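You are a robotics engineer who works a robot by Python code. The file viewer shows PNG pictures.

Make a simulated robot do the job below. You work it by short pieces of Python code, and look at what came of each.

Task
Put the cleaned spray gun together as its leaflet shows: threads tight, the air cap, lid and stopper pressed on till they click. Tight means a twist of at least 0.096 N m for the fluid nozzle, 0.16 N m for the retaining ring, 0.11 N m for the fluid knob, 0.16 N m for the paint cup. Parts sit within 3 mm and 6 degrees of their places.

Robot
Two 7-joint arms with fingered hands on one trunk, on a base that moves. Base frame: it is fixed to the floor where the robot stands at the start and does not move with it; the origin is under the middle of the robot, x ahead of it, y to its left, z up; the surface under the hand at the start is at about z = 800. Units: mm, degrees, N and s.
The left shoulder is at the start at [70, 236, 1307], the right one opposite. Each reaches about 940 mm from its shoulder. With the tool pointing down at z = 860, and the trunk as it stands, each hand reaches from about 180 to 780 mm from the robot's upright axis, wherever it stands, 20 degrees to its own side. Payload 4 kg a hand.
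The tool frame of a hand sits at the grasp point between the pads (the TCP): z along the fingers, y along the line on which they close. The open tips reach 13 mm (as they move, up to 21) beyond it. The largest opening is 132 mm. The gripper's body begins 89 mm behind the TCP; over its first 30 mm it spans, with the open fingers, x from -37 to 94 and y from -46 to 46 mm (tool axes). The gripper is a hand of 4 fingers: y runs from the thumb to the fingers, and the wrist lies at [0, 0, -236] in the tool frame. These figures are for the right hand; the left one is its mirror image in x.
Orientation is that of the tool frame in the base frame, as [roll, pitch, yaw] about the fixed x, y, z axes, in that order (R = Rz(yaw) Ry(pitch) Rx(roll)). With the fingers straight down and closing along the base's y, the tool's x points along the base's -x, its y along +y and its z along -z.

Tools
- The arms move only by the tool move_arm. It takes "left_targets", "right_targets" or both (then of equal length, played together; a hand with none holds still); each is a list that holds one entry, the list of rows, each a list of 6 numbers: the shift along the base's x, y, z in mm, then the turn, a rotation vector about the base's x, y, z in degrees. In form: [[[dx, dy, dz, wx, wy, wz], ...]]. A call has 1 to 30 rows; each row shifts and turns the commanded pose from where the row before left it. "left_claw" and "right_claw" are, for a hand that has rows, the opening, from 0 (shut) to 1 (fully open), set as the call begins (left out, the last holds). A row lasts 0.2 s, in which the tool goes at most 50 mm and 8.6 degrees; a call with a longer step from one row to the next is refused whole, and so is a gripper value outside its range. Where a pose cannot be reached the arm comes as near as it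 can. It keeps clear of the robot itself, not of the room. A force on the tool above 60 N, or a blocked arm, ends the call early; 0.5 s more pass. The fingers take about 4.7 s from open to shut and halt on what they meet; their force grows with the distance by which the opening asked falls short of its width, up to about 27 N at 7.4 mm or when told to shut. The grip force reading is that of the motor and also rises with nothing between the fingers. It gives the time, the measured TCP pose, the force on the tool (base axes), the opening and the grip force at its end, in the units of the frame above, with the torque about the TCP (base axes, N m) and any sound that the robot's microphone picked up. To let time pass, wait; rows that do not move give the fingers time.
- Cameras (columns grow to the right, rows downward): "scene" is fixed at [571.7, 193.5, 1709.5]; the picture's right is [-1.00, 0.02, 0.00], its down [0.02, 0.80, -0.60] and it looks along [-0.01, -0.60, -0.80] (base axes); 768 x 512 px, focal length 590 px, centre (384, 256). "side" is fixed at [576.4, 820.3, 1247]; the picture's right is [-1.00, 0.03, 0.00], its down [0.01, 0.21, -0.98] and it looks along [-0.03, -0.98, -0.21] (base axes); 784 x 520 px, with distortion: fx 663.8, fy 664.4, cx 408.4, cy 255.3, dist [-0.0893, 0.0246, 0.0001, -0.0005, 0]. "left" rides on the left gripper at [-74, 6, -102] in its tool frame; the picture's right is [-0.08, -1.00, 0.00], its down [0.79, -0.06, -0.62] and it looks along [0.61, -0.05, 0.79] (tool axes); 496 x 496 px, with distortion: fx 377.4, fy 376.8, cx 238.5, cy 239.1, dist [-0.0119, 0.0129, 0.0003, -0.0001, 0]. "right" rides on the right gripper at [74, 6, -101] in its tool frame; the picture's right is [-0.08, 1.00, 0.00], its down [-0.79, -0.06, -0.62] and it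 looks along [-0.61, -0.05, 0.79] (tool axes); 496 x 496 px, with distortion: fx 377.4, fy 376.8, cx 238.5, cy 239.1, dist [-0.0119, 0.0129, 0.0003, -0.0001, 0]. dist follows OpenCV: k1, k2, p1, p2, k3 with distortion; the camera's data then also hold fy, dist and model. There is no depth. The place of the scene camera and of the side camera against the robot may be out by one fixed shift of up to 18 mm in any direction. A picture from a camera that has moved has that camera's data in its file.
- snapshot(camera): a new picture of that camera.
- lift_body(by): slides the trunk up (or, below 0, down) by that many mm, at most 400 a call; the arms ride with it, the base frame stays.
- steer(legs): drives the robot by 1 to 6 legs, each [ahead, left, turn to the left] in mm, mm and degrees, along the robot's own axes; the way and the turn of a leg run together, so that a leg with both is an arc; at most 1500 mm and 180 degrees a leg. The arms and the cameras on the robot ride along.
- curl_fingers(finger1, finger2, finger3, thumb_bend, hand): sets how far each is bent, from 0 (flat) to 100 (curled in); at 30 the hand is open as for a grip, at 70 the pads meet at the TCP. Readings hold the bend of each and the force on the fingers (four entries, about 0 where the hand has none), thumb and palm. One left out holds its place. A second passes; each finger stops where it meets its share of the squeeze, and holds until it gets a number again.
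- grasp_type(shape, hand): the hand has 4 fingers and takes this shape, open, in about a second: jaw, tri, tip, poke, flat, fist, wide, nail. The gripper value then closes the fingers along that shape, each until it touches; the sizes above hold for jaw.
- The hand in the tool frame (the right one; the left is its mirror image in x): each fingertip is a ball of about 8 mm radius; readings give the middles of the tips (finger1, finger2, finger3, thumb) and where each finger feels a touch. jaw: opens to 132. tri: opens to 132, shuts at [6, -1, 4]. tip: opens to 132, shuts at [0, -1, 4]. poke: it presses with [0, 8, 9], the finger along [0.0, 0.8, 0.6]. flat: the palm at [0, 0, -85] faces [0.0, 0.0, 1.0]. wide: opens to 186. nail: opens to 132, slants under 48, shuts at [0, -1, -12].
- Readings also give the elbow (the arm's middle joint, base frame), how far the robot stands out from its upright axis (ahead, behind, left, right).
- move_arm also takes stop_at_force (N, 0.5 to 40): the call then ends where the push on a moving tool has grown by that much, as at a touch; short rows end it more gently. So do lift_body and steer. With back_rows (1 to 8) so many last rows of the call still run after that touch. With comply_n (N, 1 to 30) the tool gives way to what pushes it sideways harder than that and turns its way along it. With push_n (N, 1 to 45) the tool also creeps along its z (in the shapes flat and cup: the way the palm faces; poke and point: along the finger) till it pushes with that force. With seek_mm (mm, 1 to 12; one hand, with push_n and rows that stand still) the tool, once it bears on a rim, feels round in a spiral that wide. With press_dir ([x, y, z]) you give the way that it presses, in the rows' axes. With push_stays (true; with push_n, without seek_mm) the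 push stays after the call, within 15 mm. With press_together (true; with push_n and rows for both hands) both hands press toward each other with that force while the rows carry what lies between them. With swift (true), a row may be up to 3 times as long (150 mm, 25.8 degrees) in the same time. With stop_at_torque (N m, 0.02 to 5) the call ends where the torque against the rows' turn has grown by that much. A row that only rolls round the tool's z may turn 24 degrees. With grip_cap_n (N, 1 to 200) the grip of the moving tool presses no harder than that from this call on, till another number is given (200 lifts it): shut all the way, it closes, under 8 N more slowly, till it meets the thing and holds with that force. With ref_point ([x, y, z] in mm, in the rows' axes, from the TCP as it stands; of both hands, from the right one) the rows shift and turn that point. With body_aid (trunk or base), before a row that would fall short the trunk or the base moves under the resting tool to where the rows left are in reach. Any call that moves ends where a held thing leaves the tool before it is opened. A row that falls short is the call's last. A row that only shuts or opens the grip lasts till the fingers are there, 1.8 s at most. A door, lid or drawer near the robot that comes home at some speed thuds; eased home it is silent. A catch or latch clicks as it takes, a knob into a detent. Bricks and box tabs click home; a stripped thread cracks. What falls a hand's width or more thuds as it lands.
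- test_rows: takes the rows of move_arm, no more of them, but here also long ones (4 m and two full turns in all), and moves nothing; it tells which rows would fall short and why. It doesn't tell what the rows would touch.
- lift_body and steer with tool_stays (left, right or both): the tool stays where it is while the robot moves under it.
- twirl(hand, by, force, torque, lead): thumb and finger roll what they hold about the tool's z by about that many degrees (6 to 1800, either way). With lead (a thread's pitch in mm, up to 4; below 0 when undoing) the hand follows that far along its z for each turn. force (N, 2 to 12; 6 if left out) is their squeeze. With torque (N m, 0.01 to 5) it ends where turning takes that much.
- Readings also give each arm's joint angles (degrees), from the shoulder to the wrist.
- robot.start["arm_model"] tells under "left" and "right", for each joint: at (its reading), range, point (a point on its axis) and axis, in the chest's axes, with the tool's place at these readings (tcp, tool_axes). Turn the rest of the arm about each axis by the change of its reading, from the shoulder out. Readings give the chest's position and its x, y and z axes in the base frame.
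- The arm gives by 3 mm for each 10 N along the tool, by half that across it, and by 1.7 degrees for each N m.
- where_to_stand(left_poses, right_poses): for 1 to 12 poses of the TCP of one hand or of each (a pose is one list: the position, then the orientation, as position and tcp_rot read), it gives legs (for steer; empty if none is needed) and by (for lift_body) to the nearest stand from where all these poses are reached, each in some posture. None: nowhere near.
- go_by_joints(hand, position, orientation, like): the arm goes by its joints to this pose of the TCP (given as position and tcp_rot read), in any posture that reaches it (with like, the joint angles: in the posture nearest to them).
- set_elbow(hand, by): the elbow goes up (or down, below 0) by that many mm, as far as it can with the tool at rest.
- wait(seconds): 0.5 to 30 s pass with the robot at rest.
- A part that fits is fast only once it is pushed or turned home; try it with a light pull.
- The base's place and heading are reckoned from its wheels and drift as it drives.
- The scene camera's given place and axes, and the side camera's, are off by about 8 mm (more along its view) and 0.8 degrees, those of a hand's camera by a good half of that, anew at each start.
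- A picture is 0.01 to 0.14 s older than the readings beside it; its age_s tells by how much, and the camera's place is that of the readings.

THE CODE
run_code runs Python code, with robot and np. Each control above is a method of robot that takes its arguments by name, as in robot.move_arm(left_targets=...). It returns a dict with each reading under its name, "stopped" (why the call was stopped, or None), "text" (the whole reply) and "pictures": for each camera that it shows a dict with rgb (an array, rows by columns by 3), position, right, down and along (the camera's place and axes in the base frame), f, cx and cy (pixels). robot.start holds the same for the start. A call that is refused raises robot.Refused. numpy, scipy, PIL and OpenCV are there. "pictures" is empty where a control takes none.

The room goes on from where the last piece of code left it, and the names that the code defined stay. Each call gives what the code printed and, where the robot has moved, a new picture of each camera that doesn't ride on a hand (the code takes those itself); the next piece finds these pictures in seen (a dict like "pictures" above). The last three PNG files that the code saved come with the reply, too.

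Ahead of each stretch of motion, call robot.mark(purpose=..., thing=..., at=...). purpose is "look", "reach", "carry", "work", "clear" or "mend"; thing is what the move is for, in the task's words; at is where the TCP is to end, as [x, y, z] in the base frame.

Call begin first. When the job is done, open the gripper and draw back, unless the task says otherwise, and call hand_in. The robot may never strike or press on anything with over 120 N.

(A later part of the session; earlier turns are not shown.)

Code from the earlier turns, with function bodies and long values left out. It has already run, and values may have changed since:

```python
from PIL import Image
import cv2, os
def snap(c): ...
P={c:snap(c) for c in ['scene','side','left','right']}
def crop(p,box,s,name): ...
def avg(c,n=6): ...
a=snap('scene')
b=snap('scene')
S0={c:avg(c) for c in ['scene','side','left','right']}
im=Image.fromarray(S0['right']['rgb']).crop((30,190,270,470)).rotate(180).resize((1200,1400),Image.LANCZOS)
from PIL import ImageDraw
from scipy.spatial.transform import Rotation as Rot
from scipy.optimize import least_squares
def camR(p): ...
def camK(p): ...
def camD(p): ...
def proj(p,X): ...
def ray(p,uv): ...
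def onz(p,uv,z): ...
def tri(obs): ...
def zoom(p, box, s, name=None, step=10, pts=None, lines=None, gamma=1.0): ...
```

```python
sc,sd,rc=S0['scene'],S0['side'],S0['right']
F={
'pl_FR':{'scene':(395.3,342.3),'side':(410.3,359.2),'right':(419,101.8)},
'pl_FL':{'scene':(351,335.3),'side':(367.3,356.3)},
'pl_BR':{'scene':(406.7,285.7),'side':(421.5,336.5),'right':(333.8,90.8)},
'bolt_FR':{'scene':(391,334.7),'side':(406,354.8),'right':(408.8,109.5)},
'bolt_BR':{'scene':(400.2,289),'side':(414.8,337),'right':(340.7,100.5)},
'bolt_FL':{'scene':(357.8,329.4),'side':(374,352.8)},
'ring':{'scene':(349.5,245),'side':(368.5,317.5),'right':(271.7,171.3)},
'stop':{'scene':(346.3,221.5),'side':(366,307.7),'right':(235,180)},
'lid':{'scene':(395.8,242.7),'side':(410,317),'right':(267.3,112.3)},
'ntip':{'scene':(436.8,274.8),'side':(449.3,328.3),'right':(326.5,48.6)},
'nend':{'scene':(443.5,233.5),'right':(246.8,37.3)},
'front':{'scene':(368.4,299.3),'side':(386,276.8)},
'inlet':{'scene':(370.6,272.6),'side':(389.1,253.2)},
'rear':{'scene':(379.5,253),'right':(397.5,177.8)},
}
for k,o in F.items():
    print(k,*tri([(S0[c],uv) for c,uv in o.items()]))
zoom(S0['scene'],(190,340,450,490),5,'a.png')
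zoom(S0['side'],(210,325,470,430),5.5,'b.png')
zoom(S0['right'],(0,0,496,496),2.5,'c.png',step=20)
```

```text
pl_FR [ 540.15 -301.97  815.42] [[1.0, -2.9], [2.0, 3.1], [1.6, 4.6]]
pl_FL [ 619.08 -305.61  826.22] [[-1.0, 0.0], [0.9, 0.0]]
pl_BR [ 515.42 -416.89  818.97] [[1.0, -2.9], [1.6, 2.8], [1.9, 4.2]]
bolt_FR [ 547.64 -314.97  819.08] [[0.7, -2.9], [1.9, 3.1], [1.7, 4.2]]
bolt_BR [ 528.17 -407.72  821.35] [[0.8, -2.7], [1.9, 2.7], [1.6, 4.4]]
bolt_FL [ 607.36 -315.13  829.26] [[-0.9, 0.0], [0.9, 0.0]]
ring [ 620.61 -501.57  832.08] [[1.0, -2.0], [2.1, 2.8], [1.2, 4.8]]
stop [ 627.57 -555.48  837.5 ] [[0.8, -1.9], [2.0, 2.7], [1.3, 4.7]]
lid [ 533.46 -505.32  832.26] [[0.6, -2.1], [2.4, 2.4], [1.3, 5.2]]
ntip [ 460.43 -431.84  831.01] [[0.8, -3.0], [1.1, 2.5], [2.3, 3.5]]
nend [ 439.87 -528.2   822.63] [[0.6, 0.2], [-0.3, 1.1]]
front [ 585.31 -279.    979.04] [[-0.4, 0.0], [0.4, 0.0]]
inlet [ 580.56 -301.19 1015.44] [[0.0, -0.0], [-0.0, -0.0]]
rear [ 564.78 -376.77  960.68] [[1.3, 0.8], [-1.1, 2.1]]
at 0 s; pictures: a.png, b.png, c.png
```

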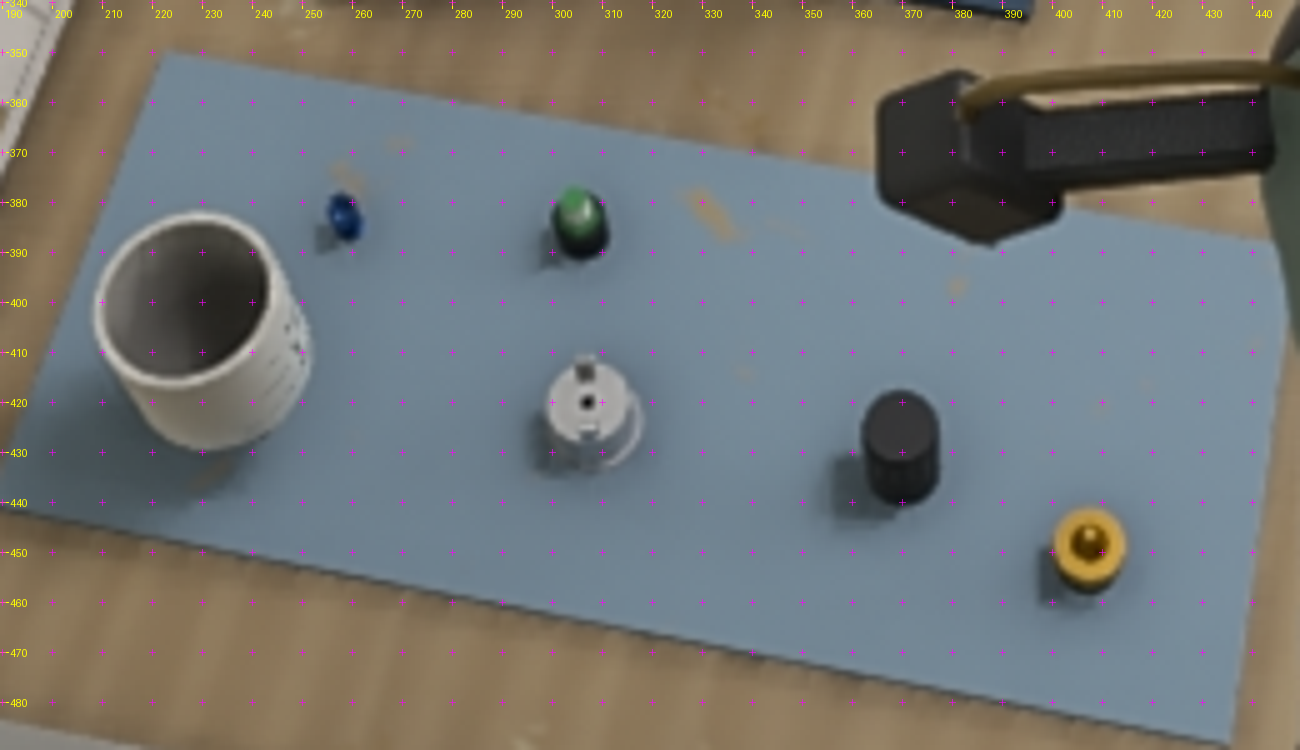

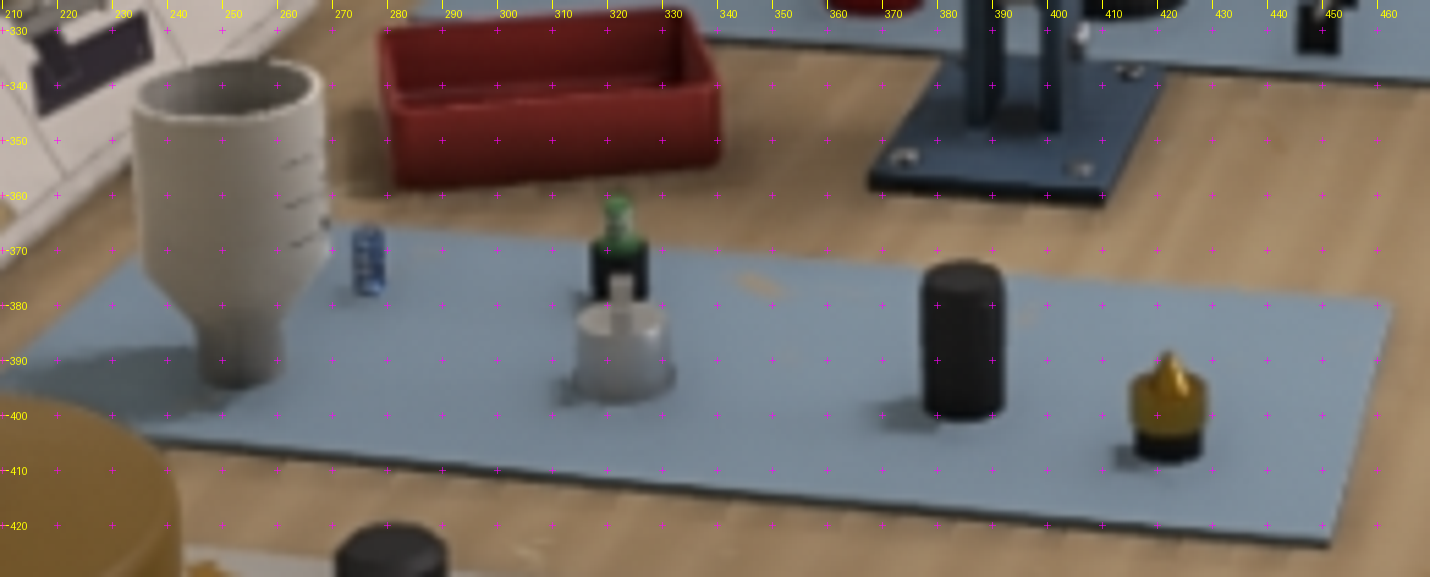

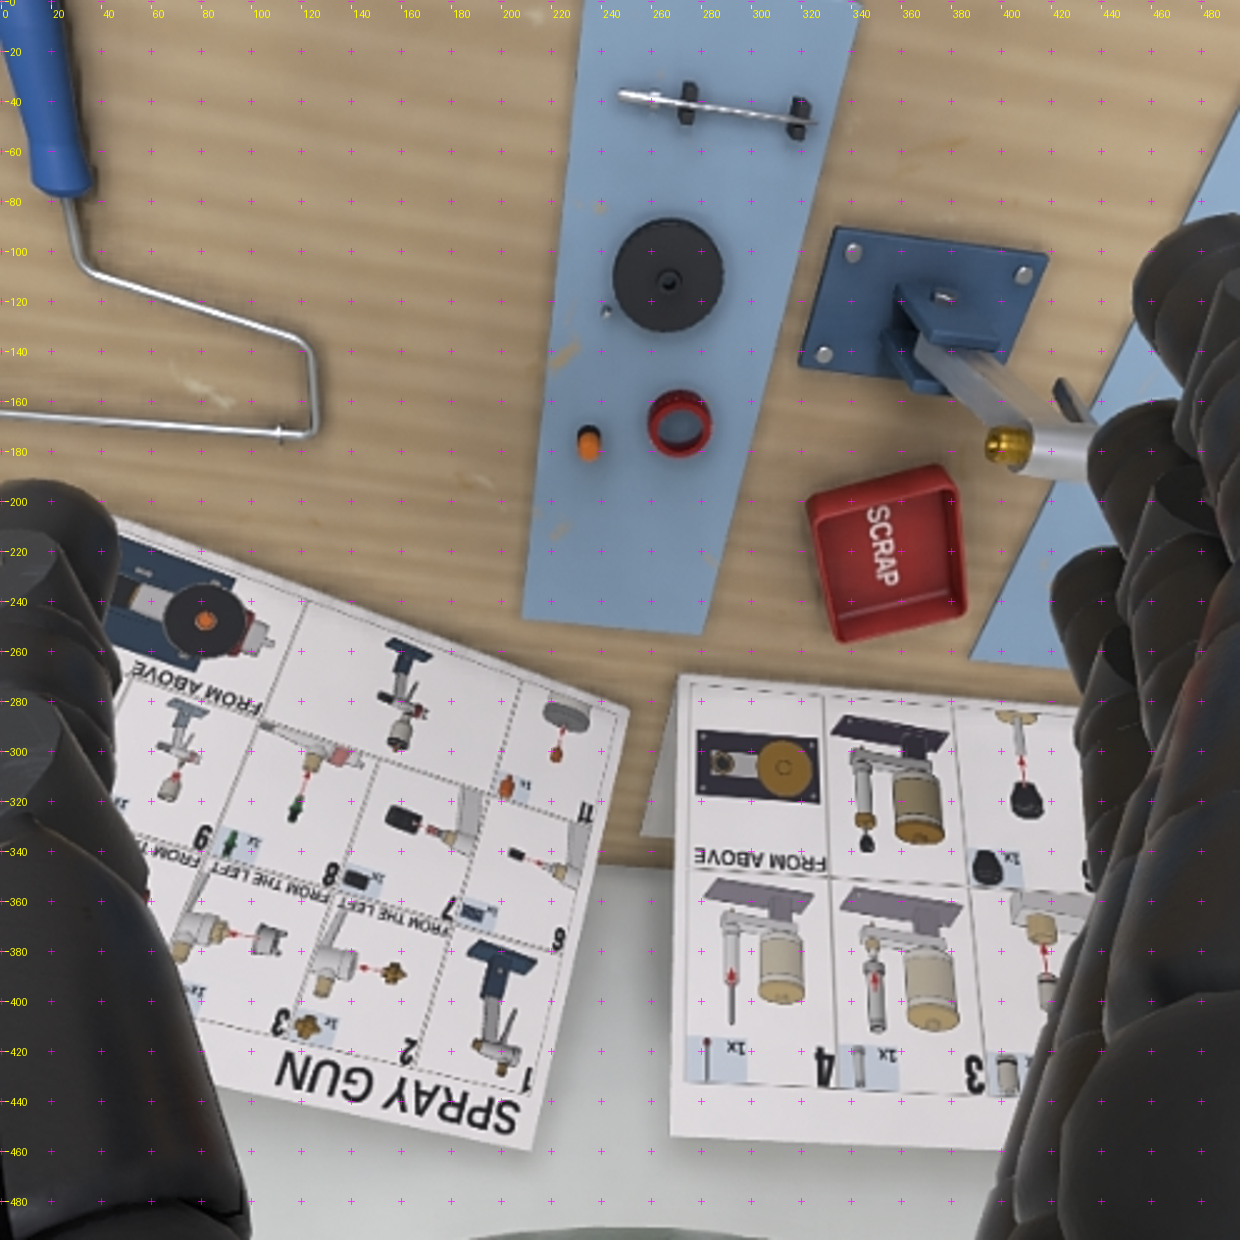

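```python
def Rm(rpy): return Rot.from_euler('xyz',rpy,degrees=True).as_matrix()
def tips_world(r,h):
    return np.array(r[h+'_fingertips'])@Rm(r[h+'_tcp_rot']).T+np.array(r[h+'_position'])
def sph(p,c,rad,n=40):
    d=np.array(c)-p['position'];L=np.linalg.norm(d);d=d/L
    u=np.cross(d,[0.3,0.5,0.8]);u/=np.linalg.norm(u);v=np.cross(d,u)
    t=np.linspace(0,2*np.pi,n); rr=rad*np.sqrt(1-(rad/L)**2); cc=np.array(c)-d*rad*rad/L
    return proj(p,cc+rr*(np.outer(np.cos(t),u)+np.outer(np.sin(t),v)))
def tile(ims,name,cols=2):
    w=max(i.width for i in ims);h=max(i.height for i in ims);rows=-(-len(ims)//cols)
    o=Image.new('RGB',(w*cols,h*rows))
    for k,i in enumerate(ims): o.paste(i,((k%cols)*w,(k//cols)*h))
    o.save(name)
r0=robot.start
tl=tips_world(r0,'left');tr=tips_world(r0,'right')
tile([zoom(sd,(440,115,510,175),10,lines=[sph(sd,c,8) for c in tl]),zoom(sc,(450,40,520,100),10,lines=[sph(sc,c,8) for c in tr])],'a.png')
print(proj(sd,tl),proj(sc,tr))
ims=[]
for p,c in [(sc,(279,208)),(sc,(260,257)),(sc,(189,440)),(sd,(305,310)),(sd,(284,328)),(rc,(209,247)),(rc,(280,253)),(rc,(388,263)),(S0['left'],(280,18)),(S0['left'],(405,60)),(sc,(358,160)),(rc,(112,173))]:
    ims.append(zoom(p,(c[0]-15,c[1]-15,c[0]+15,c[1]+15),11,step=5))
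tile(ims,'b.png',4)
lc=S0['left']
tile([zoom(lc,(0,150,496,350),3,lines=[sph(lc,c,8) for c in tl],step=20,gamma=.6),zoom(rc,(0,80,496,280),3,lines=[sph(rc,c,8) for c in tr],step=20,gamma=.6)],'c.png',1)
```

```text
[[449.96 169.76]
 [470.42 169.56]
 [491.15 170.04]
 [457.45 159.96]] [[498.02  88.46]
 [480.67  88.6 ]
 [463.54  88.72]
 [468.09  25.73]]
at 0 s; pictures: a.png, b.png, c.png
```

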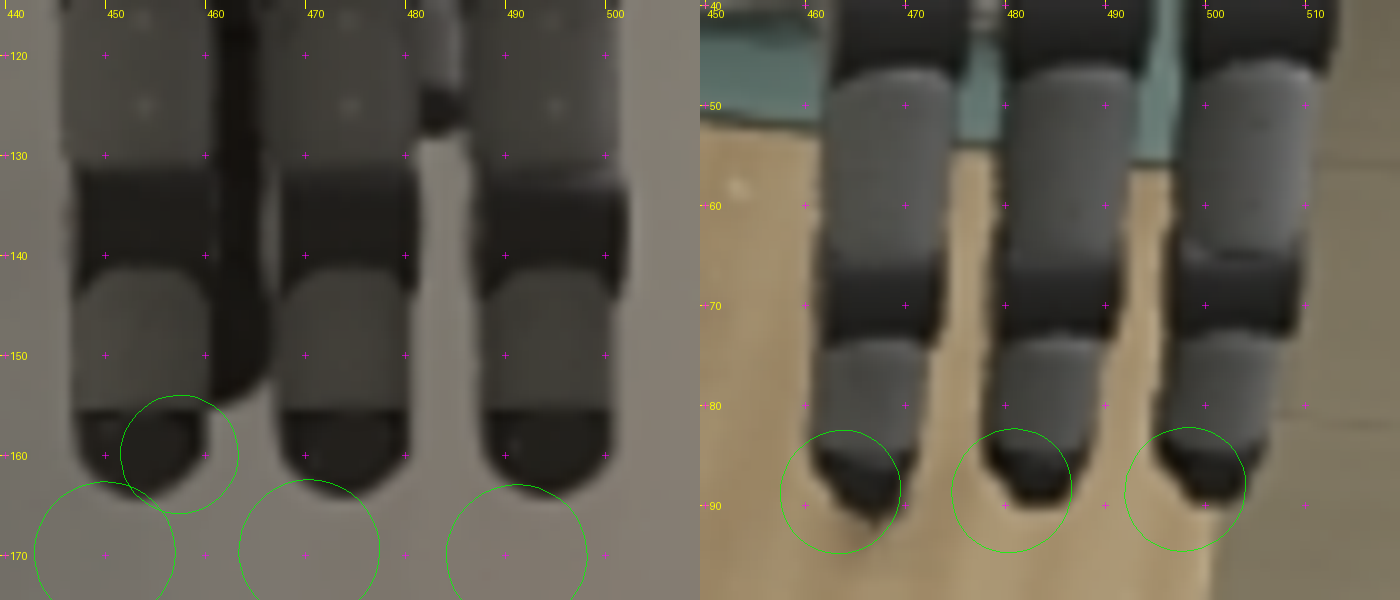

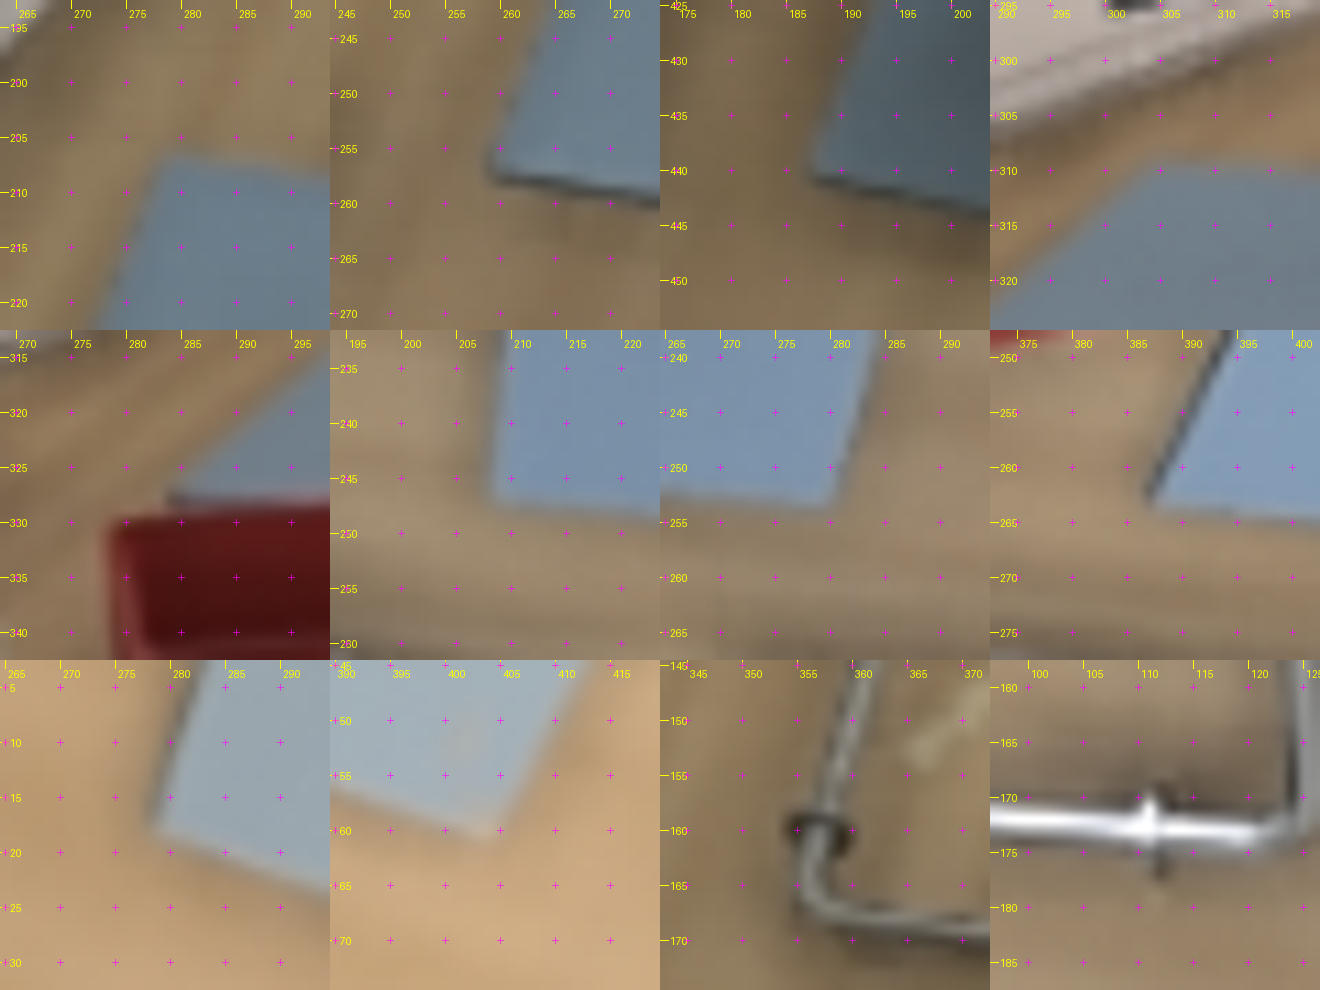

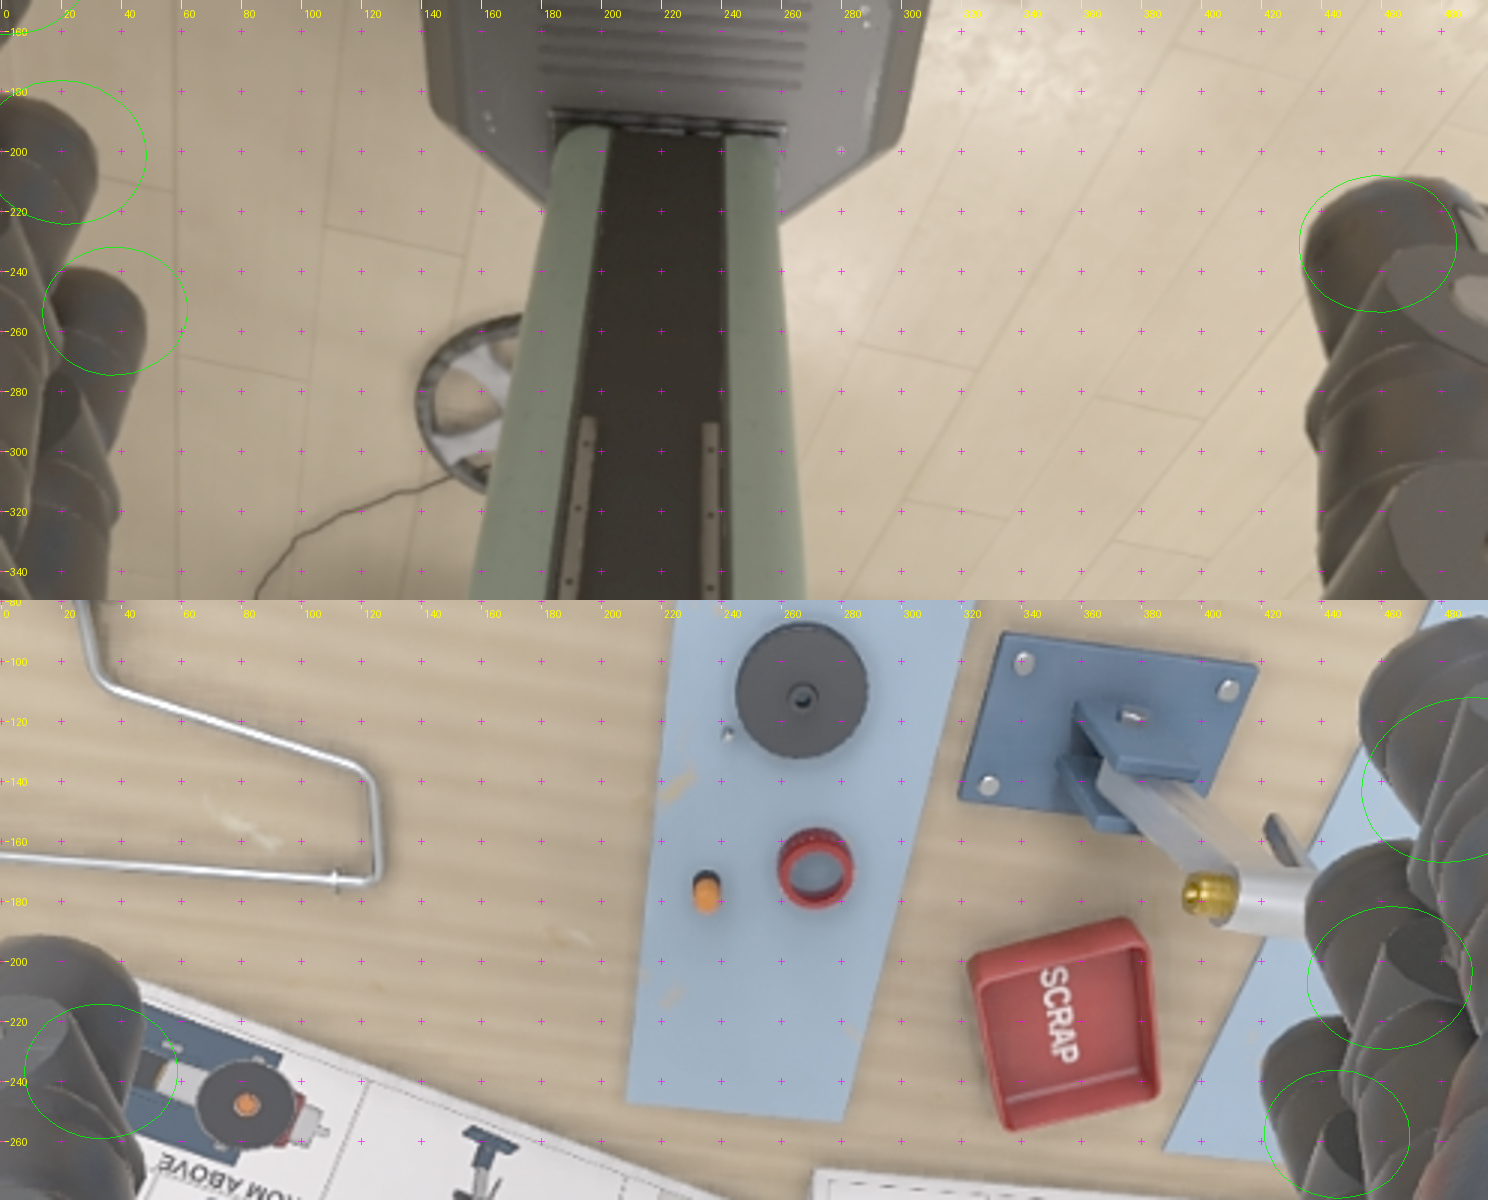

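```python
import time
V={'sc0':dict(S0['scene'],cam='scene',ep=0),'sd0':dict(S0['side'],cam='side',ep=0),'l0':dict(S0['left'],cam='left',ep=0),'r0':dict(S0['right'],cam='right',ep=0)}
OB={}
def ob(v,**k):
    for n,uv in k.items(): OB.setdefault(n,{})[v]=np.array(uv,float)
m={'scene':'sc0','side':'sd0','right':'r0'}
for k,o in F.items():
    if k in('rear',): continue
    for c,uv in o.items(): ob(m[c],**{k:uv})
ob('sc0',mR_fr=(278.3,206.3),mR_fl=(259.4,257.2),mL_fl=(188.2,440),mL_fr=(222.5,349.6),mL_nl=(435.4,487.5),washer=(357,160.4),
   noz_tip=(407.6,446.3),knob_top=(369.7,424.6),cap_top=(307,420),fil_top=(304.3,379.4),spr_top=(257.8,380.7),cup_top=(226.8,399.4),st1=(331.7,382.6),st2=(414.4,233.3))
ob('sd0',mR_fr=(304.3,309),mR_fl=(283.8,327),mL_nl=(451.1,422.6),mL_nr=(462.8,379.4),mR_nl=(473.3,339.2),mR_nr=(479.3,319.2),washer=(376.6,292.4),
   noz_tip=(422,388.6),knob_top=(384.8,374.6),cap_top=(322.5,382.7),fil_top=(321.9,361),spr_top=(276.4,366.8),cup_top=(251.1,341),st1=(347.8,376.2))
ob('r0',mR_fr=(208.2,247.3),mR_fl=(280,253.4),mL_fr=(387.3,263.2),washer=(111.4,173),st2=(239.3,82.7))
ob('l0',mL_nl=(278.5,18),mL_nr=(403.6,61.2))
KNOWN=[('sd0',tl[0],(453.4,157.3),1.5),('sd0',tl[1],(473.9,157.3),1.5),('sd0',tl[2],(494.3,157.4),1.5),
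       ('sc0',tr[0],(500.4,84.8),1.5),('sc0',tr[1],(483.2,84.9),1.5),('sc0',tr[2],(465.8,85.2),1.5)]
PLANE=['mR_fr','mR_fl','mL_fl','mL_fr','mL_nl','mL_nr','mR_nl','mR_nr','st1','st2']
CAL={c:np.zeros(6) for c in ['scene','side','left','right']}; LM={}; EP=np.zeros(3); ZM=[802.]; VE={}
CUR_EP=0
def corr(p,cal=None,ep=None,ve=None):
    cal=CAL if cal is None else cal; ep=EP if ep is None else ep
    e=cal[p['cam']]
    if ve is not None: e=e+ve
    if '_R' not in p: p['_R']=camR(p)
    R=p['_R']; pos=np.array(p['position'])+R.T@e[:3]; R2=Rot.from_rotvec(np.radians(e[3:])).as_matrix().T@R
    if p['cam'] in('left','right') and p['ep']!=CUR_EP:
        Q=Rot.from_euler('z',ep[2],degrees=True).as_matrix(); pos=Q@pos+[ep[0],ep[1],0]; R2=R2@Q.T
    q=dict(p); q.update(position=pos,right=R2[0],down=R2[1],along=R2[2],_R=R2); return q
_camR=camR
def camR(p): return p['_R'] if '_R' in p else _camR(p)
EXTRA=[]
def BA(verbose=True,sig=0.5,zprior=(802,8)):
    global EP
    names=[n for n,o in OB.items() if len(o)>=2 or n in PLANE]
    hv=[v for v in V if V[v]['cam'] in('left','right') and any(v in OB[n] for n in names)]
    for n in names:
        if n not in LM:
            o=[(corr(V[v]),uv) for v,uv in OB[n].items()]
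            LM[n]=onz(o[0][0],o[0][1],ZM[0]) if n in PLANE else tri(o)[0]
    cs=list(CAL)
    x0=np.concatenate([CAL[c] for c in cs]+[EP,ZM]+[LM[n] for n in names]+[VE.get(v,np.zeros(6)) for v in hv])
    byv={v:[(i,OB[n][v]) for i,n in enumerate(names) if v in OB[n]] for v in V}
    byv={v:(np.array([i for i,_ in l]),np.array([u for _,u in l])) for v,l in byv.items() if l}
    pi=[i for i,n in enumerate(names) if n in PLANE]; N=len(names)
    def un(x): return {c:x[6*i:6*i+6] for i,c in enumerate(cs)},x[24:27],x[27],x[28:28+3*N].reshape(-1,3),dict(zip(hv,x[28+3*N:].reshape(-1,6)))
    def res(x,det=False):
        cal,ep,zm,X,ve=un(x); out=[];D={}
        for v,(ii,uv) in byv.items():
            e=proj(corr(V[v],cal,ep,ve.get(v)),X[ii])-uv; out.append(e.ravel()/sig); D[v]=(ii,e)
        for v,Xk,uv,s in KNOWN: out.append((proj(corr(V[v],cal,ep),Xk)[0]-uv)/s)
        for c in cs: out.append(cal[c]/(np.array([10,10,14,.6,.6,.6]) if c in('scene','side') else np.array([3.5,3.5,5,.4,.4,.4])))
        out+= [ep/np.array([6,6,.6]),[(zm-zprior[0])/zprior[1]],(X[pi,2]-zm)/0.2]
        for v in hv: out.append(ve[v]/np.array([.25,.25,.25,.05,.05,.05]))
        L=dict(zip(names,X))
        for f in EXTRA: out.append(np.atleast_1d(f(L,zm)))
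        return D if det else np.concatenate(out)
    s=least_squares(res,x0,loss='soft_l1',f_scale=2)
    cal,ep,zm,X,ve=un(s.x); CAL.update(cal); EP=ep; ZM[0]=zm; VE.update(ve)
    sdv=np.sqrt(np.diag(np.linalg.inv(s.jac.T@s.jac))); sc_,se,sz,sX,_=un(sdv)
    for n,x in zip(names,X): LM[n]=x
    if verbose:
        for c in cs: print(c,cal[c],'+-',sc_[c])
        print('ep',ep,'zm',round(zm,2),round(sz,2))
        for n,x,e in zip(names,X,sX):
            if not n.startswith('_'): print(n,x,e,len(OB[n]))
        for v,(ii,e) in res(s.x,True).items():
            print(v,'rms',round(np.sqrt((e**2).mean()),2),[(names[i],q.round(1).tolist()) for i,q in zip(ii,e) if np.abs(q).max()>1.2])
t=time.time();BA();print(time.time()-t)
for n,a,b in [('tp_TR',(119,139),(191,198)),('tp_BR',(241,250),(268,324)),('tp_BL',(150,467),(165,417)),('sg_TL',(125,103),(200,193)),('sg_BR',(345,114),(367,277)),('sg_BL',(227,235),(264,316))]:
    print(n,tri([(corr(V['sc0']),a),(corr(V['sd0']),b)]))
print('edge',onz(corr(V['sc0']),(500,100),800),onz(corr(V['l0']),(130,0),800),onz(corr(V['l0']),(495,118),800))
```

```text
scene [ 1.58 -3.03 -0.33 -0.5  -0.34  0.13] +- [3.53 4.32 5.24 0.26 0.26 0.18]
side [-3.87  7.18 -2.89 -0.57  0.03 -0.21] +- [2.88 2.63 8.19 0.15 0.17 0.24]
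left [ 0.43  0.28  2.66 -0.09 -0.02  0.02] +- [2.96 2.94 4.1  0.32 0.32 0.32]
right [ 0.13  4.16  2.21 -0.08  0.11  0.43] +- [2.78 3.07 2.14 0.26 0.25 0.2 ]
ep [-0. -0. -0.] zm 799.65 3.18
pl_FR [ 546.36 -296.47  802.59] [2.08 2.58 3.2 ] 3
pl_FL [ 623.86 -312.1   802.57] [2.37 2.85 3.35] 2
pl_BR [ 521.51 -413.67  803.65] [2.1  2.55 3.28] 3
bolt_FR [ 554.08 -309.84  806.08] [2.11 2.56 3.18] 3
bolt_BR [ 534.35 -404.23  806.4 ] [2.12 2.54 3.24] 3
bolt_FL [ 611.92 -321.89  805.55] [2.33 2.84 3.35] 2
ring [ 628.07 -500.75  815.89] [2.56 2.84 3.24] 3
stop [ 635.3  -556.21  820.35] [2.67 3.06 3.28] 3
lid [ 539.41 -504.22  815.37] [2.25 2.76 3.3 ] 3
ntip [ 466.01 -428.88  815.31] [1.96 2.5  3.25] 3
nend [ 445.83 -525.32  815.34] [2.03 2.77 3.62] 2
front [ 589.21 -287.19  957.67] [1.77 2.63 2.36] 2
inlet [ 584.42 -310.7   994.23] [1.69 2.63 2.2 ] 2
mR_fr [ 777.56 -616.97  799.66] [3.5  3.57 3.19] 3
mR_fl [ 803.21 -488.91  799.64] [3.49 3.13 3.19] 3
mL_fl [ 876.25 -133.65  799.65] [3.87 3.2  3.19] 1
mL_fr [ 845.18 -290.91  799.64] [3.65 2.96 3.19] 2
mL_nl [494.35 -53.6  799.64] [1.85 3.12 3.18] 3
washer [ 616.67 -744.59  802.24] [2.98 4.33 3.81] 3
noz_tip [ 534.32 -106.31  829.57] [1.86 3.02 2.98] 2
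knob_top [ 590.76 -137.2   839.72] [2.01 2.94 2.94] 2
cap_top [ 689.29 -154.41  819.27] [2.51 2.98 3.14] 2
fil_top [ 696.14 -217.61  830.92] [2.55 2.87 3.11] 2
spr_top [ 773.55 -222.67  818.7 ] [3.01 2.95 3.27] 2
cup_top [ 800.62 -162.57  886.12] [2.97 3.01 2.89] 2
st1 [ 654.39 -225.61  799.67] [2.45 2.81 3.18] 2
st2 [ 501.56 -538.95  799.67] [2.12 2.86 3.19] 2
mL_nr [ 460.81 -211.4   799.63] [1.99 3.46 3.19] 2
mR_nl [ 419.28 -408.8   799.65] [2.48 4.86 3.19] 1
mR_nr [ 390.93 -535.71  799.65] [2.82 6.03 3.19] 1
sc0 rms 0.14 []
sd0 rms 0.18 []
l0 rms 0.06 []
r0 rms 0.16 []
1.495199203491211
tp_TR (array([ 991.03, -536.68, 1061.71]), [[-1.7, -0.1], [1.2, 0.3]])
tp_BR (array([ 839.62, -505.72,  800.53]), [[0.2, -0.0], [-0.2, -0.0]])
tp_BL (array([927.34, -96.92, 788.68]), [[2.7, -0.3], [-2.6, -0.5]])
sg_TL (array([1000.21, -626.4 , 1061.69]), [[0.1, 0.0], [-0.1, -0.0]])
sg_BR (array([ 645.62, -900.18,  801.28]), [[0.1, 0.0], [-0.1, -0.0]])
sg_BL (array([ 860.88, -535.7 ,  809.99]), [[4.3, 0.1], [-3.8, -0.7]])
edge [ 276.44 -942.64  800.  ] [499.02 113.5  800.  ] [ 401.89 -356.61  800.  ]
at 0 s; pictures: none, as the robot has not moved
```

```python
AM=robot.start['arm_model']
TH=np.radians(11.85); U=np.array([np.cos(TH),-np.sin(TH),0]); A=np.array([np.sin(TH),np.cos(TH),0]); Z=np.array([0,0,1.])
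def rodr(a,t):
    K=np.array([[0,-a[2],a[1]],[a[2],0,-a[0]],[-a[1],a[0],0]]); return np.eye(3)+np.sin(t)*K+(1-np.cos(t))*K@K
_AM={h:dict(at=np.array(AM[h]['at']),rg=np.array(AM[h]['range']),pt=np.array(AM[h]['point']),ax=np.array(AM[h]['axis'])/np.linalg.norm(AM[h]['axis'],axis=1)[:,None],tcp=np.array(AM[h]['tcp']),T=np.array(AM[h]['tool_axes']).T) for h in AM}
def fk(h,q,ch):
    m=_AM[h];R=ch[1].copy();t=ch[0].copy();ps=[];ax=[]
    for i in range(7):
        ps.append(R@m['pt'][i]+t);ax.append(R@m['ax'][i])
        Q=rodr(m['ax'][i],np.radians(q[i]-m['at'][i])); t=t+R@(m['pt'][i]-Q@m['pt'][i]); R=R@Q
    return R@m['tcp']+t,R@m['T'],np.array(ps),np.array(ax)
def ik(h,p,R,q0,ch,it=60,mid=0.0):
    q=np.array(q0,float);rg=_AM[h]['rg'];c=rg.mean(1);w=(rg[:,1]-rg[:,0])/2
    for k in range(it):
        pp,RR,ps,ax=fk(h,q,ch); e=np.r_[(p-pp)/300,Rot.from_matrix(R@RR.T).as_rotvec()]
        J=np.vstack([np.cross(ax,pp-ps).T/300,ax.T]); Ji=J.T@np.linalg.inv(J@J.T+1e-3*np.eye(6))
        dq=np.degrees(Ji@e)
        if mid and k<it-8: dq+=(np.eye(7)-Ji@J)@(-mid*((q-c)/w)**5*100/w*10)
        dq*=min(1,15/np.abs(dq).max()); q=np.clip(q+dq,rg[:,0]+1,rg[:,1]-1)
        if not mid and np.abs(e).max()<1e-4: break
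    pp,RR,ps,ax=fk(h,q,ch)
    return q,np.linalg.norm(p-pp)+5*np.degrees(Rot.from_matrix(R@RR.T).magnitude()),np.min(w-np.abs(q-c)),ps
def frame(z,x):
    z=np.array(z,float)/np.linalg.norm(z);x=np.array(x,float);x=x-z*(x@z);x/=np.linalg.norm(x);return np.stack([x,np.cross(z,x),z],1)
def fcam(h,z,cam): return frame(z,np.array(cam)*(1 if h=='right' else -1))
def chest(r): return np.array(r['chest position']),np.array(r['chest axes']).T
print(fk('left',r0['left_joint angles'],chest(r0))[:2])
G=np.array([580,-330,958.])
poses={'left':{
 'noz':([534,-106,822],fcam('left',-Z,-A)),'noz_u':([534,-106,822],fcam('left',-Z,U)),'cap':([689,-154,815],fcam('left',-Z,-A)),'ring':([628,-501,812],fcam('left',-Z,-A)),'ringhi':([628,-501,1060],fcam('left',-Z,-A)),
 'front':(G+A*55,fcam('left',-A,Z)),'front2':(G+A*150,fcam('left',-A,Z)),'cup':([800,-162,870],fcam('left',-Z,-A)),'top':([584,-310,1120],fcam('left',-Z,-A))},
 'right':{'needle':([448,-515,818],fcam('right',-Z,A)),'needle45':([448,-515,818],fcam('right',A-Z,A)),'spr':([773,-222,815],fcam('right',-Z,A)),'knob':([590,-137,830],fcam('right',-Z,A)),
 'rear':(G-A*70,fcam('right',A,Z)),'rear2':(G-A*170,fcam('right',A,Z)),'lid':([539,-504,812],fcam('right',-Z,U)),'top':([584,-310,1120],fcam('right',-Z,A))}}
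for d,s,hd,zz in [(580,0,-11.85,1307),(580,0,-11.85,1400),(520,0,-11.85,1400)]:
    b=G-U*d+A*s; ch=(np.array([b[0],b[1],zz]),rodr(Z,np.radians(hd)));print('stand',ch[0])
    for h in poses:
        for n,(p,R) in poses[h].items():
            best=None
            for q0 in (r0[h+'_joint angles'],[40,50,0,80,0,0,0]):
                q,e,mg,ps=ik(h,np.array(p,float),R,q0,ch,80,1)
                print('  ',h,n,q.round(0),round(e,1),round(mg),ps[3].round(0),end=' | ')
            print()
def rpy(R): return Rot.from_matrix(R).as_euler('xyz',degrees=True)
pl=lambda h:[list(map(float,p))+rpy(R).tolist() for p,R in poses[h].values()]
print(robot.where_to_stand(left_poses=pl('left'),right_poses=pl('right'))['text'])
```

```text
7. -98.  48.] 172.4 1 [ 414. -187. 1278.] | 
   left front [  65.   30. -126.   55.   61.   54. -169.] 0.0 3 [ 429.  101. 1161.] |    left front [ 47.  34. -62.  60. -48.  58. 111.] 0.0 36 [ 389.  125. 1111.] | 
   left front2 [  56.   35. -110.   44.   67.   73. -159.] 0.0 13 [ 402.  129. 1132.] |    left front2 [ 53.  40. -73.  54. -47.  72. 109.] 0.0 37 [ 396.  156. 1144.] | 
   left cup [  87.    2. -146.   19.    0.   71. -171.] 359.1 1 [ 463.  -67. 1261.] |    left cup [ 65.  -2.  -1.  18.   0. -82.   2.] 16.9 16 [ 443.  -72. 1187.] | 
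   left top [ 137.   -7. -146.   84.  -27.   51. -171.] 32.1 1 [ 362. -103. 1538.] |    left top [  52.  -14.  -20.   87.    9. -114.   18.] 243.1 1 [ 382. -145. 1126.] | 
   right needle [-65. 146.  33. 103. -37.   2. 162.] 203.4 1 [ 267. -686. 1411.] |    right needle [   7.    2.   -7.  102.    8. -109.   -1.] 0.0 6 [ 101. -476.  967.] | 
   right needle45 [-65. 141.  11.  93.  22.  29. 154.] 246.9 1 [ 243. -714. 1398.] |    right needle45 [ 47.  55. -71.  83. -53.  22. 110.] 0.0 31 [ 140. -750. 1164.] | 
   right spr [-65. 146.  53.  67. -46.  17. 171.] 792.9 1 [ 269. -680. 1419.] |    right spr [ 66. -22. -12.   4.  -0. -71.  30.] 163.7 1 [ 355. -382. 1206.] | 
   right knob [-65. 146.  68.  94. -64.  -2. 171.] 653.3 1 [ 269. -677. 1427.] |    right knob [ 42. -22. -28.  39. -19. -89.  58.] 125.2 1 [ 288. -361. 1094.] | 
   right rear [-65. 143.  28.  83.  67.  40. 171.] 525.6 1 [ 254. -701. 1405.] |    right rear [ 48.  35. -63.  59. -48.  61. 110.] 0.0 36 [ 221. -674. 1118.] | 
   right rear2 [-65. 129.  35.  81.  65.  55. 171.] 575.3 1 [ 194. -750. 1385.] |    right rear2 [ 55.  41. -77.  51. -46.  77. 109.] 0.0 38 [ 218. -702. 1153.] | 
   right lid [-65. 146.  69.  88. -81.  -5. 171.] 669.6 1 [ 269. -677. 1427.] |    right lid [ 57. -22.  65.  81.  83. -23. -33.] 363.2 1 [ 331. -410. 1139.] | 
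   right top [-65. 146.  72.  84. -77.  27. 167.] 342.5 1 [ 268. -676. 1429.] |    right top [  53.  -17.  -22.   82.   11. -114.   20.] 217.1 1 [ 327. -398. 1135.] | 
stand [  12.36 -210.9  1400.  ]
   left noz [  97.   12. -146.   91.  -21.    9. -171.] 276.5 1 [ 474.   -9. 1416.] |    left noz [  5.  -1.  -2.  90.  -6. -95.   8.] 0.0 20 [ 187.  -10. 1057.] | 
   left noz_u [  71.   33. -110.   84.  -58.  -13. -130.] 0.0 26 [ 440.  112. 1288.] |    left noz_u [  9.   2. -16.  86.  48. -96.  58.] 0.0 19 [ 210.   -5. 1062.] | 
   left cap [  84.   -1. -146.   42.  -14.   45. -171.] 366.1 1 [ 457.  -84. 1340.] |    left cap [ 39.   0.  -5.  40. -19. -78.  22.] 0.0 23 [ 365.  -43. 1151.] | 
   left ring [  75.  -18. -146.   18.   -1.   54. -150.] 359.0 1 [ 399. -178. 1290.] |    left ring [ 47. -20. -22.  20.   0. -71.  34.] 164.9 3 [ 351. -173. 1205.] | 
   left ringhi [  94.  -22. -146.   18.   -2.   73. -150.] 266.8 1 [ 406. -200. 1396.] |    left ringhi [ 74. -22.  -9.  11.  -2. -87.  35.] 190.9 1 [ 408. -189. 1341.] | 
   left front [  44.   12.  -94.   15.   53.   85. -171.] 11.9 1 [ 371.    1. 1152.] |    left front [ 50.  22. -81.  35. -35.  75. 110.] 0.0 33 [ 401.   56. 1191.] | 
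   left front2 [  45.   17.  -84.   10.   39.   99. -171.] 71.8 1 [ 378.   28. 1159.] |    left front2 [ 51.  27. -89.  30. -21.  88. 121.] 0.0 27 [ 400.   86. 1199.] | 
   left cup [  79.    2. -146.   18.   -0.   63. -171.] 365.7 1 [ 454.  -67. 1309.] |    left cup [ 64.  -2.  -1.   6.  -0. -69.   2.] 48.0 4 [ 441.  -72. 1275.] | 
   left top [ 126.   -8. -146.   85.  -28.   41. -171.] 39.2 1 [ 397. -113. 1583.] |    left top [  41.  -12.  -23.   86.   11. -114.   16.] 137.6 1 [ 349. -123. 1166.] | 
   right needle [-65. 146.  28.  99. -28.  -2. 162.] 360.6 1 [ 266. -688. 1502.] |    right needle [  5.  -1.  -2.  89.  -7. -94.   9.] 0.0 21 [  92. -461. 1058.] | 
   right needle45 [-65. 144.  11.  89.  29.  25. 153.] 432.3 1 [ 252. -705. 1494.] |    right needle45 [ 41.  45. -71.  64. -53.  24.  97.] 0.0 31 [ 164. -709. 1206.] | 
   right spr [-65. 146.  50.  69. -41.  10. 171.] 866.0 1 [ 269. -681. 1511.] |    right spr [ 59. -22. -16.   3.  -0. -64.  30.] 178.6 1 [ 341. -377. 1263.] | 
   right knob [-65. 146.  64.  95. -60.  -9. 171.] 744.2 1 [ 269. -678. 1518.] |    right knob [ 49. -22. -27.  12.  -3. -69.  44.] 221.2 1 [ 310. -366. 1214.] | 
   right rear [-65. 146.  23.  79.  74.  36. 171.] 643.6 1 [ 265. -690. 1500.] |    right rear [ 50.  24. -83.  34. -33.  77. 111.] 0.0 32 [ 259. -614. 1194.] | 
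   right rear2 [-65. 134.  29.  76.  75.  51. 171.] 693.2 1 [ 213. -737. 1483.] |    right rear2 [ 51.  27. -90.  26. -14.  92. 127.] 0.0 23 [ 247. -633. 1197.] | 
   right lid [-65. 146.  66.  87. -79. -10. 171.] 772.5 1 [ 269. -677. 1519.] |    right lid [ 24.  -7.  -8.  62.  41. -86.  59.] 0.0 16 [ 203. -445. 1099.] | 
   right top [-65. 146.  67.  87. -68.  20. 170.] 359.2 1 [ 269. -677. 1519.] |    right top [  43.  -14.  -26.   82.   13. -114.   18.] 117.8 1 [ 292. -406. 1176.] | 
stand [  71.08 -223.22 1400.  ]
   left noz [  96.   16. -146.  101.  -23.   -2. -171.] 249.1 1 [ 533.    2. 1413.] |    left noz [ -5.   0.  -4. 101.  -1. -96.   5.] 0.0 19 [ 188.   -6. 1051.] | 
   left noz_u [  67.   39. -109.   96.  -58.  -21. -126.] 0.0 26 [ 482.  132. 1280.] |    left noz_u [ 26. -22.  38.  99.  83. -40. -40.] 393.2 1 [ 323. -148. 1114.] | 
   left cap [  92.    4. -146.   65.  -18.   29. -171.] 322.5 1 [ 526.  -72. 1384.] |    left cap [ 24.  -1.  -3.  64. -14. -88.  17.] 0.0 22 [ 350.  -45. 1096.] | 
   left ring [  75.  -19. -146.   22.   -1.   51. -148.] 354.7 1 [ 455. -196. 1291.] |    left ring [ 46. -21. -24.  20.   0. -71.  37.] 145.6 2 [ 399. -190. 1198.] | 
   left ringhi [ 104.  -22. -146.   41.  -36.   56. -171.] 133.5 1 [ 460. -211. 1452.] |    left ringhi [  51.  -22.  -25.   49.   10. -106.   29.] 134.8 1 [ 413. -198. 1222.] | 
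   left front [  52.   26. -125.   45.   68.   57. -171.] 0.1 1 [ 450.   72. 1187.] |    left front [ 40.  32. -66.  55. -46.  61. 101.] 0.0 38 [ 421.  108. 1170.] | 
   left front2 [  42.   30. -100.   33.   68.   81. -165.] 0.0 7 [ 418.   96. 1161.] |    left front2 [ 45.  38. -77.  49. -44.  76. 100.] 0.0 39 [ 432.  136. 1199.] | 
   left cup [  84.   -1. -146.   27.   -8.   60. -171.] 390.3 1 [ 514.  -98. 1336.] |    left cup [ 52.  -0.  -4.  27. -13. -78.  15.] 0.0 23 [ 470.  -66. 1210.] | 
   left top [ 129.   -2. -140.   98.  -35.   33. -171.] 6.0 1 [ 458.  -93. 1598.] |    left top [  35.  -10.  -27.  101.   10. -114.   21.] 206.3 1 [ 381. -123. 1138.] | 
   right needle [-65. 146.  26. 108. -27. -10. 165.] 337.9 1 [ 324. -701. 1502.] |    right needle [ -5.  -0.  -3. 100.  -3. -95.   6.] 0.0 20 [  91. -464. 1052.] | 
   right needle45 [-65. 141.   8.  97.  29.  20. 147.] 405.0 1 [ 299. -728. 1489.] |    right needle45 [ 29.  51. -62.  78. -51.  18.  98.] 0.0 33 [ 163. -741. 1201.] | 
   right spr [-65. 146.  54.  76. -45.   4. 171.] 811.5 1 [ 328. -692. 1513.] |    right spr [ 50. -20. -20.  18.   0. -71.  32.] 151.6 3 [ 374. -392. 1215.] | 
   right knob [-65. 146.  66. 103. -65. -12. 171.] 715.3 1 [ 327. -690. 1519.] |    right knob [ 34. -22. -38.  38. -19. -79.  63.] 76.0 1 [ 313. -362. 1155.] | 
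   right rear [-65. 146.  18.  86.  75.  34. 169.] 569.9 1 [ 322. -704. 1499.] |    right rear [ 40.  33. -68.  54. -46.  64. 101.] 0.0 38 [ 258. -670. 1176.] | 
   right rear2 [-65. 134.  21.  82.  77.  48. 171.] 608.5 1 [ 272. -751. 1481.] |    right rear2 [ 47.  39. -81.  47. -41.  80. 101.] 0.0 35 [ 259. -698. 1206.] | 
   right lid [-65. 146.  63.  95. -78. -10. 171.] 775.5 1 [ 328. -690. 1517.] |    right lid [ 13.  -2. -15.  78.  44. -92.  61.] 0.0 21 [ 199. -467. 1071.] | 
   right top [-65. 146.  72.  98. -72.  15. 171.] 288.2 1 [ 327. -688. 1522.] |    right top [  36.  -13.  -30.   96.   11. -114.   23.] 184.7 1 [ 322. -419. 1146.] | 
code7:46: UserWarning: Gimbal lock detected. Setting third angle to zero since it is not possible to uniquely determine all angles.
  print(robot.where_to_stand(left_poses=pl('left'),right_poses=pl('right'))['text'])
legs: None
by: None
at 0 s; pictures: scene, side
```

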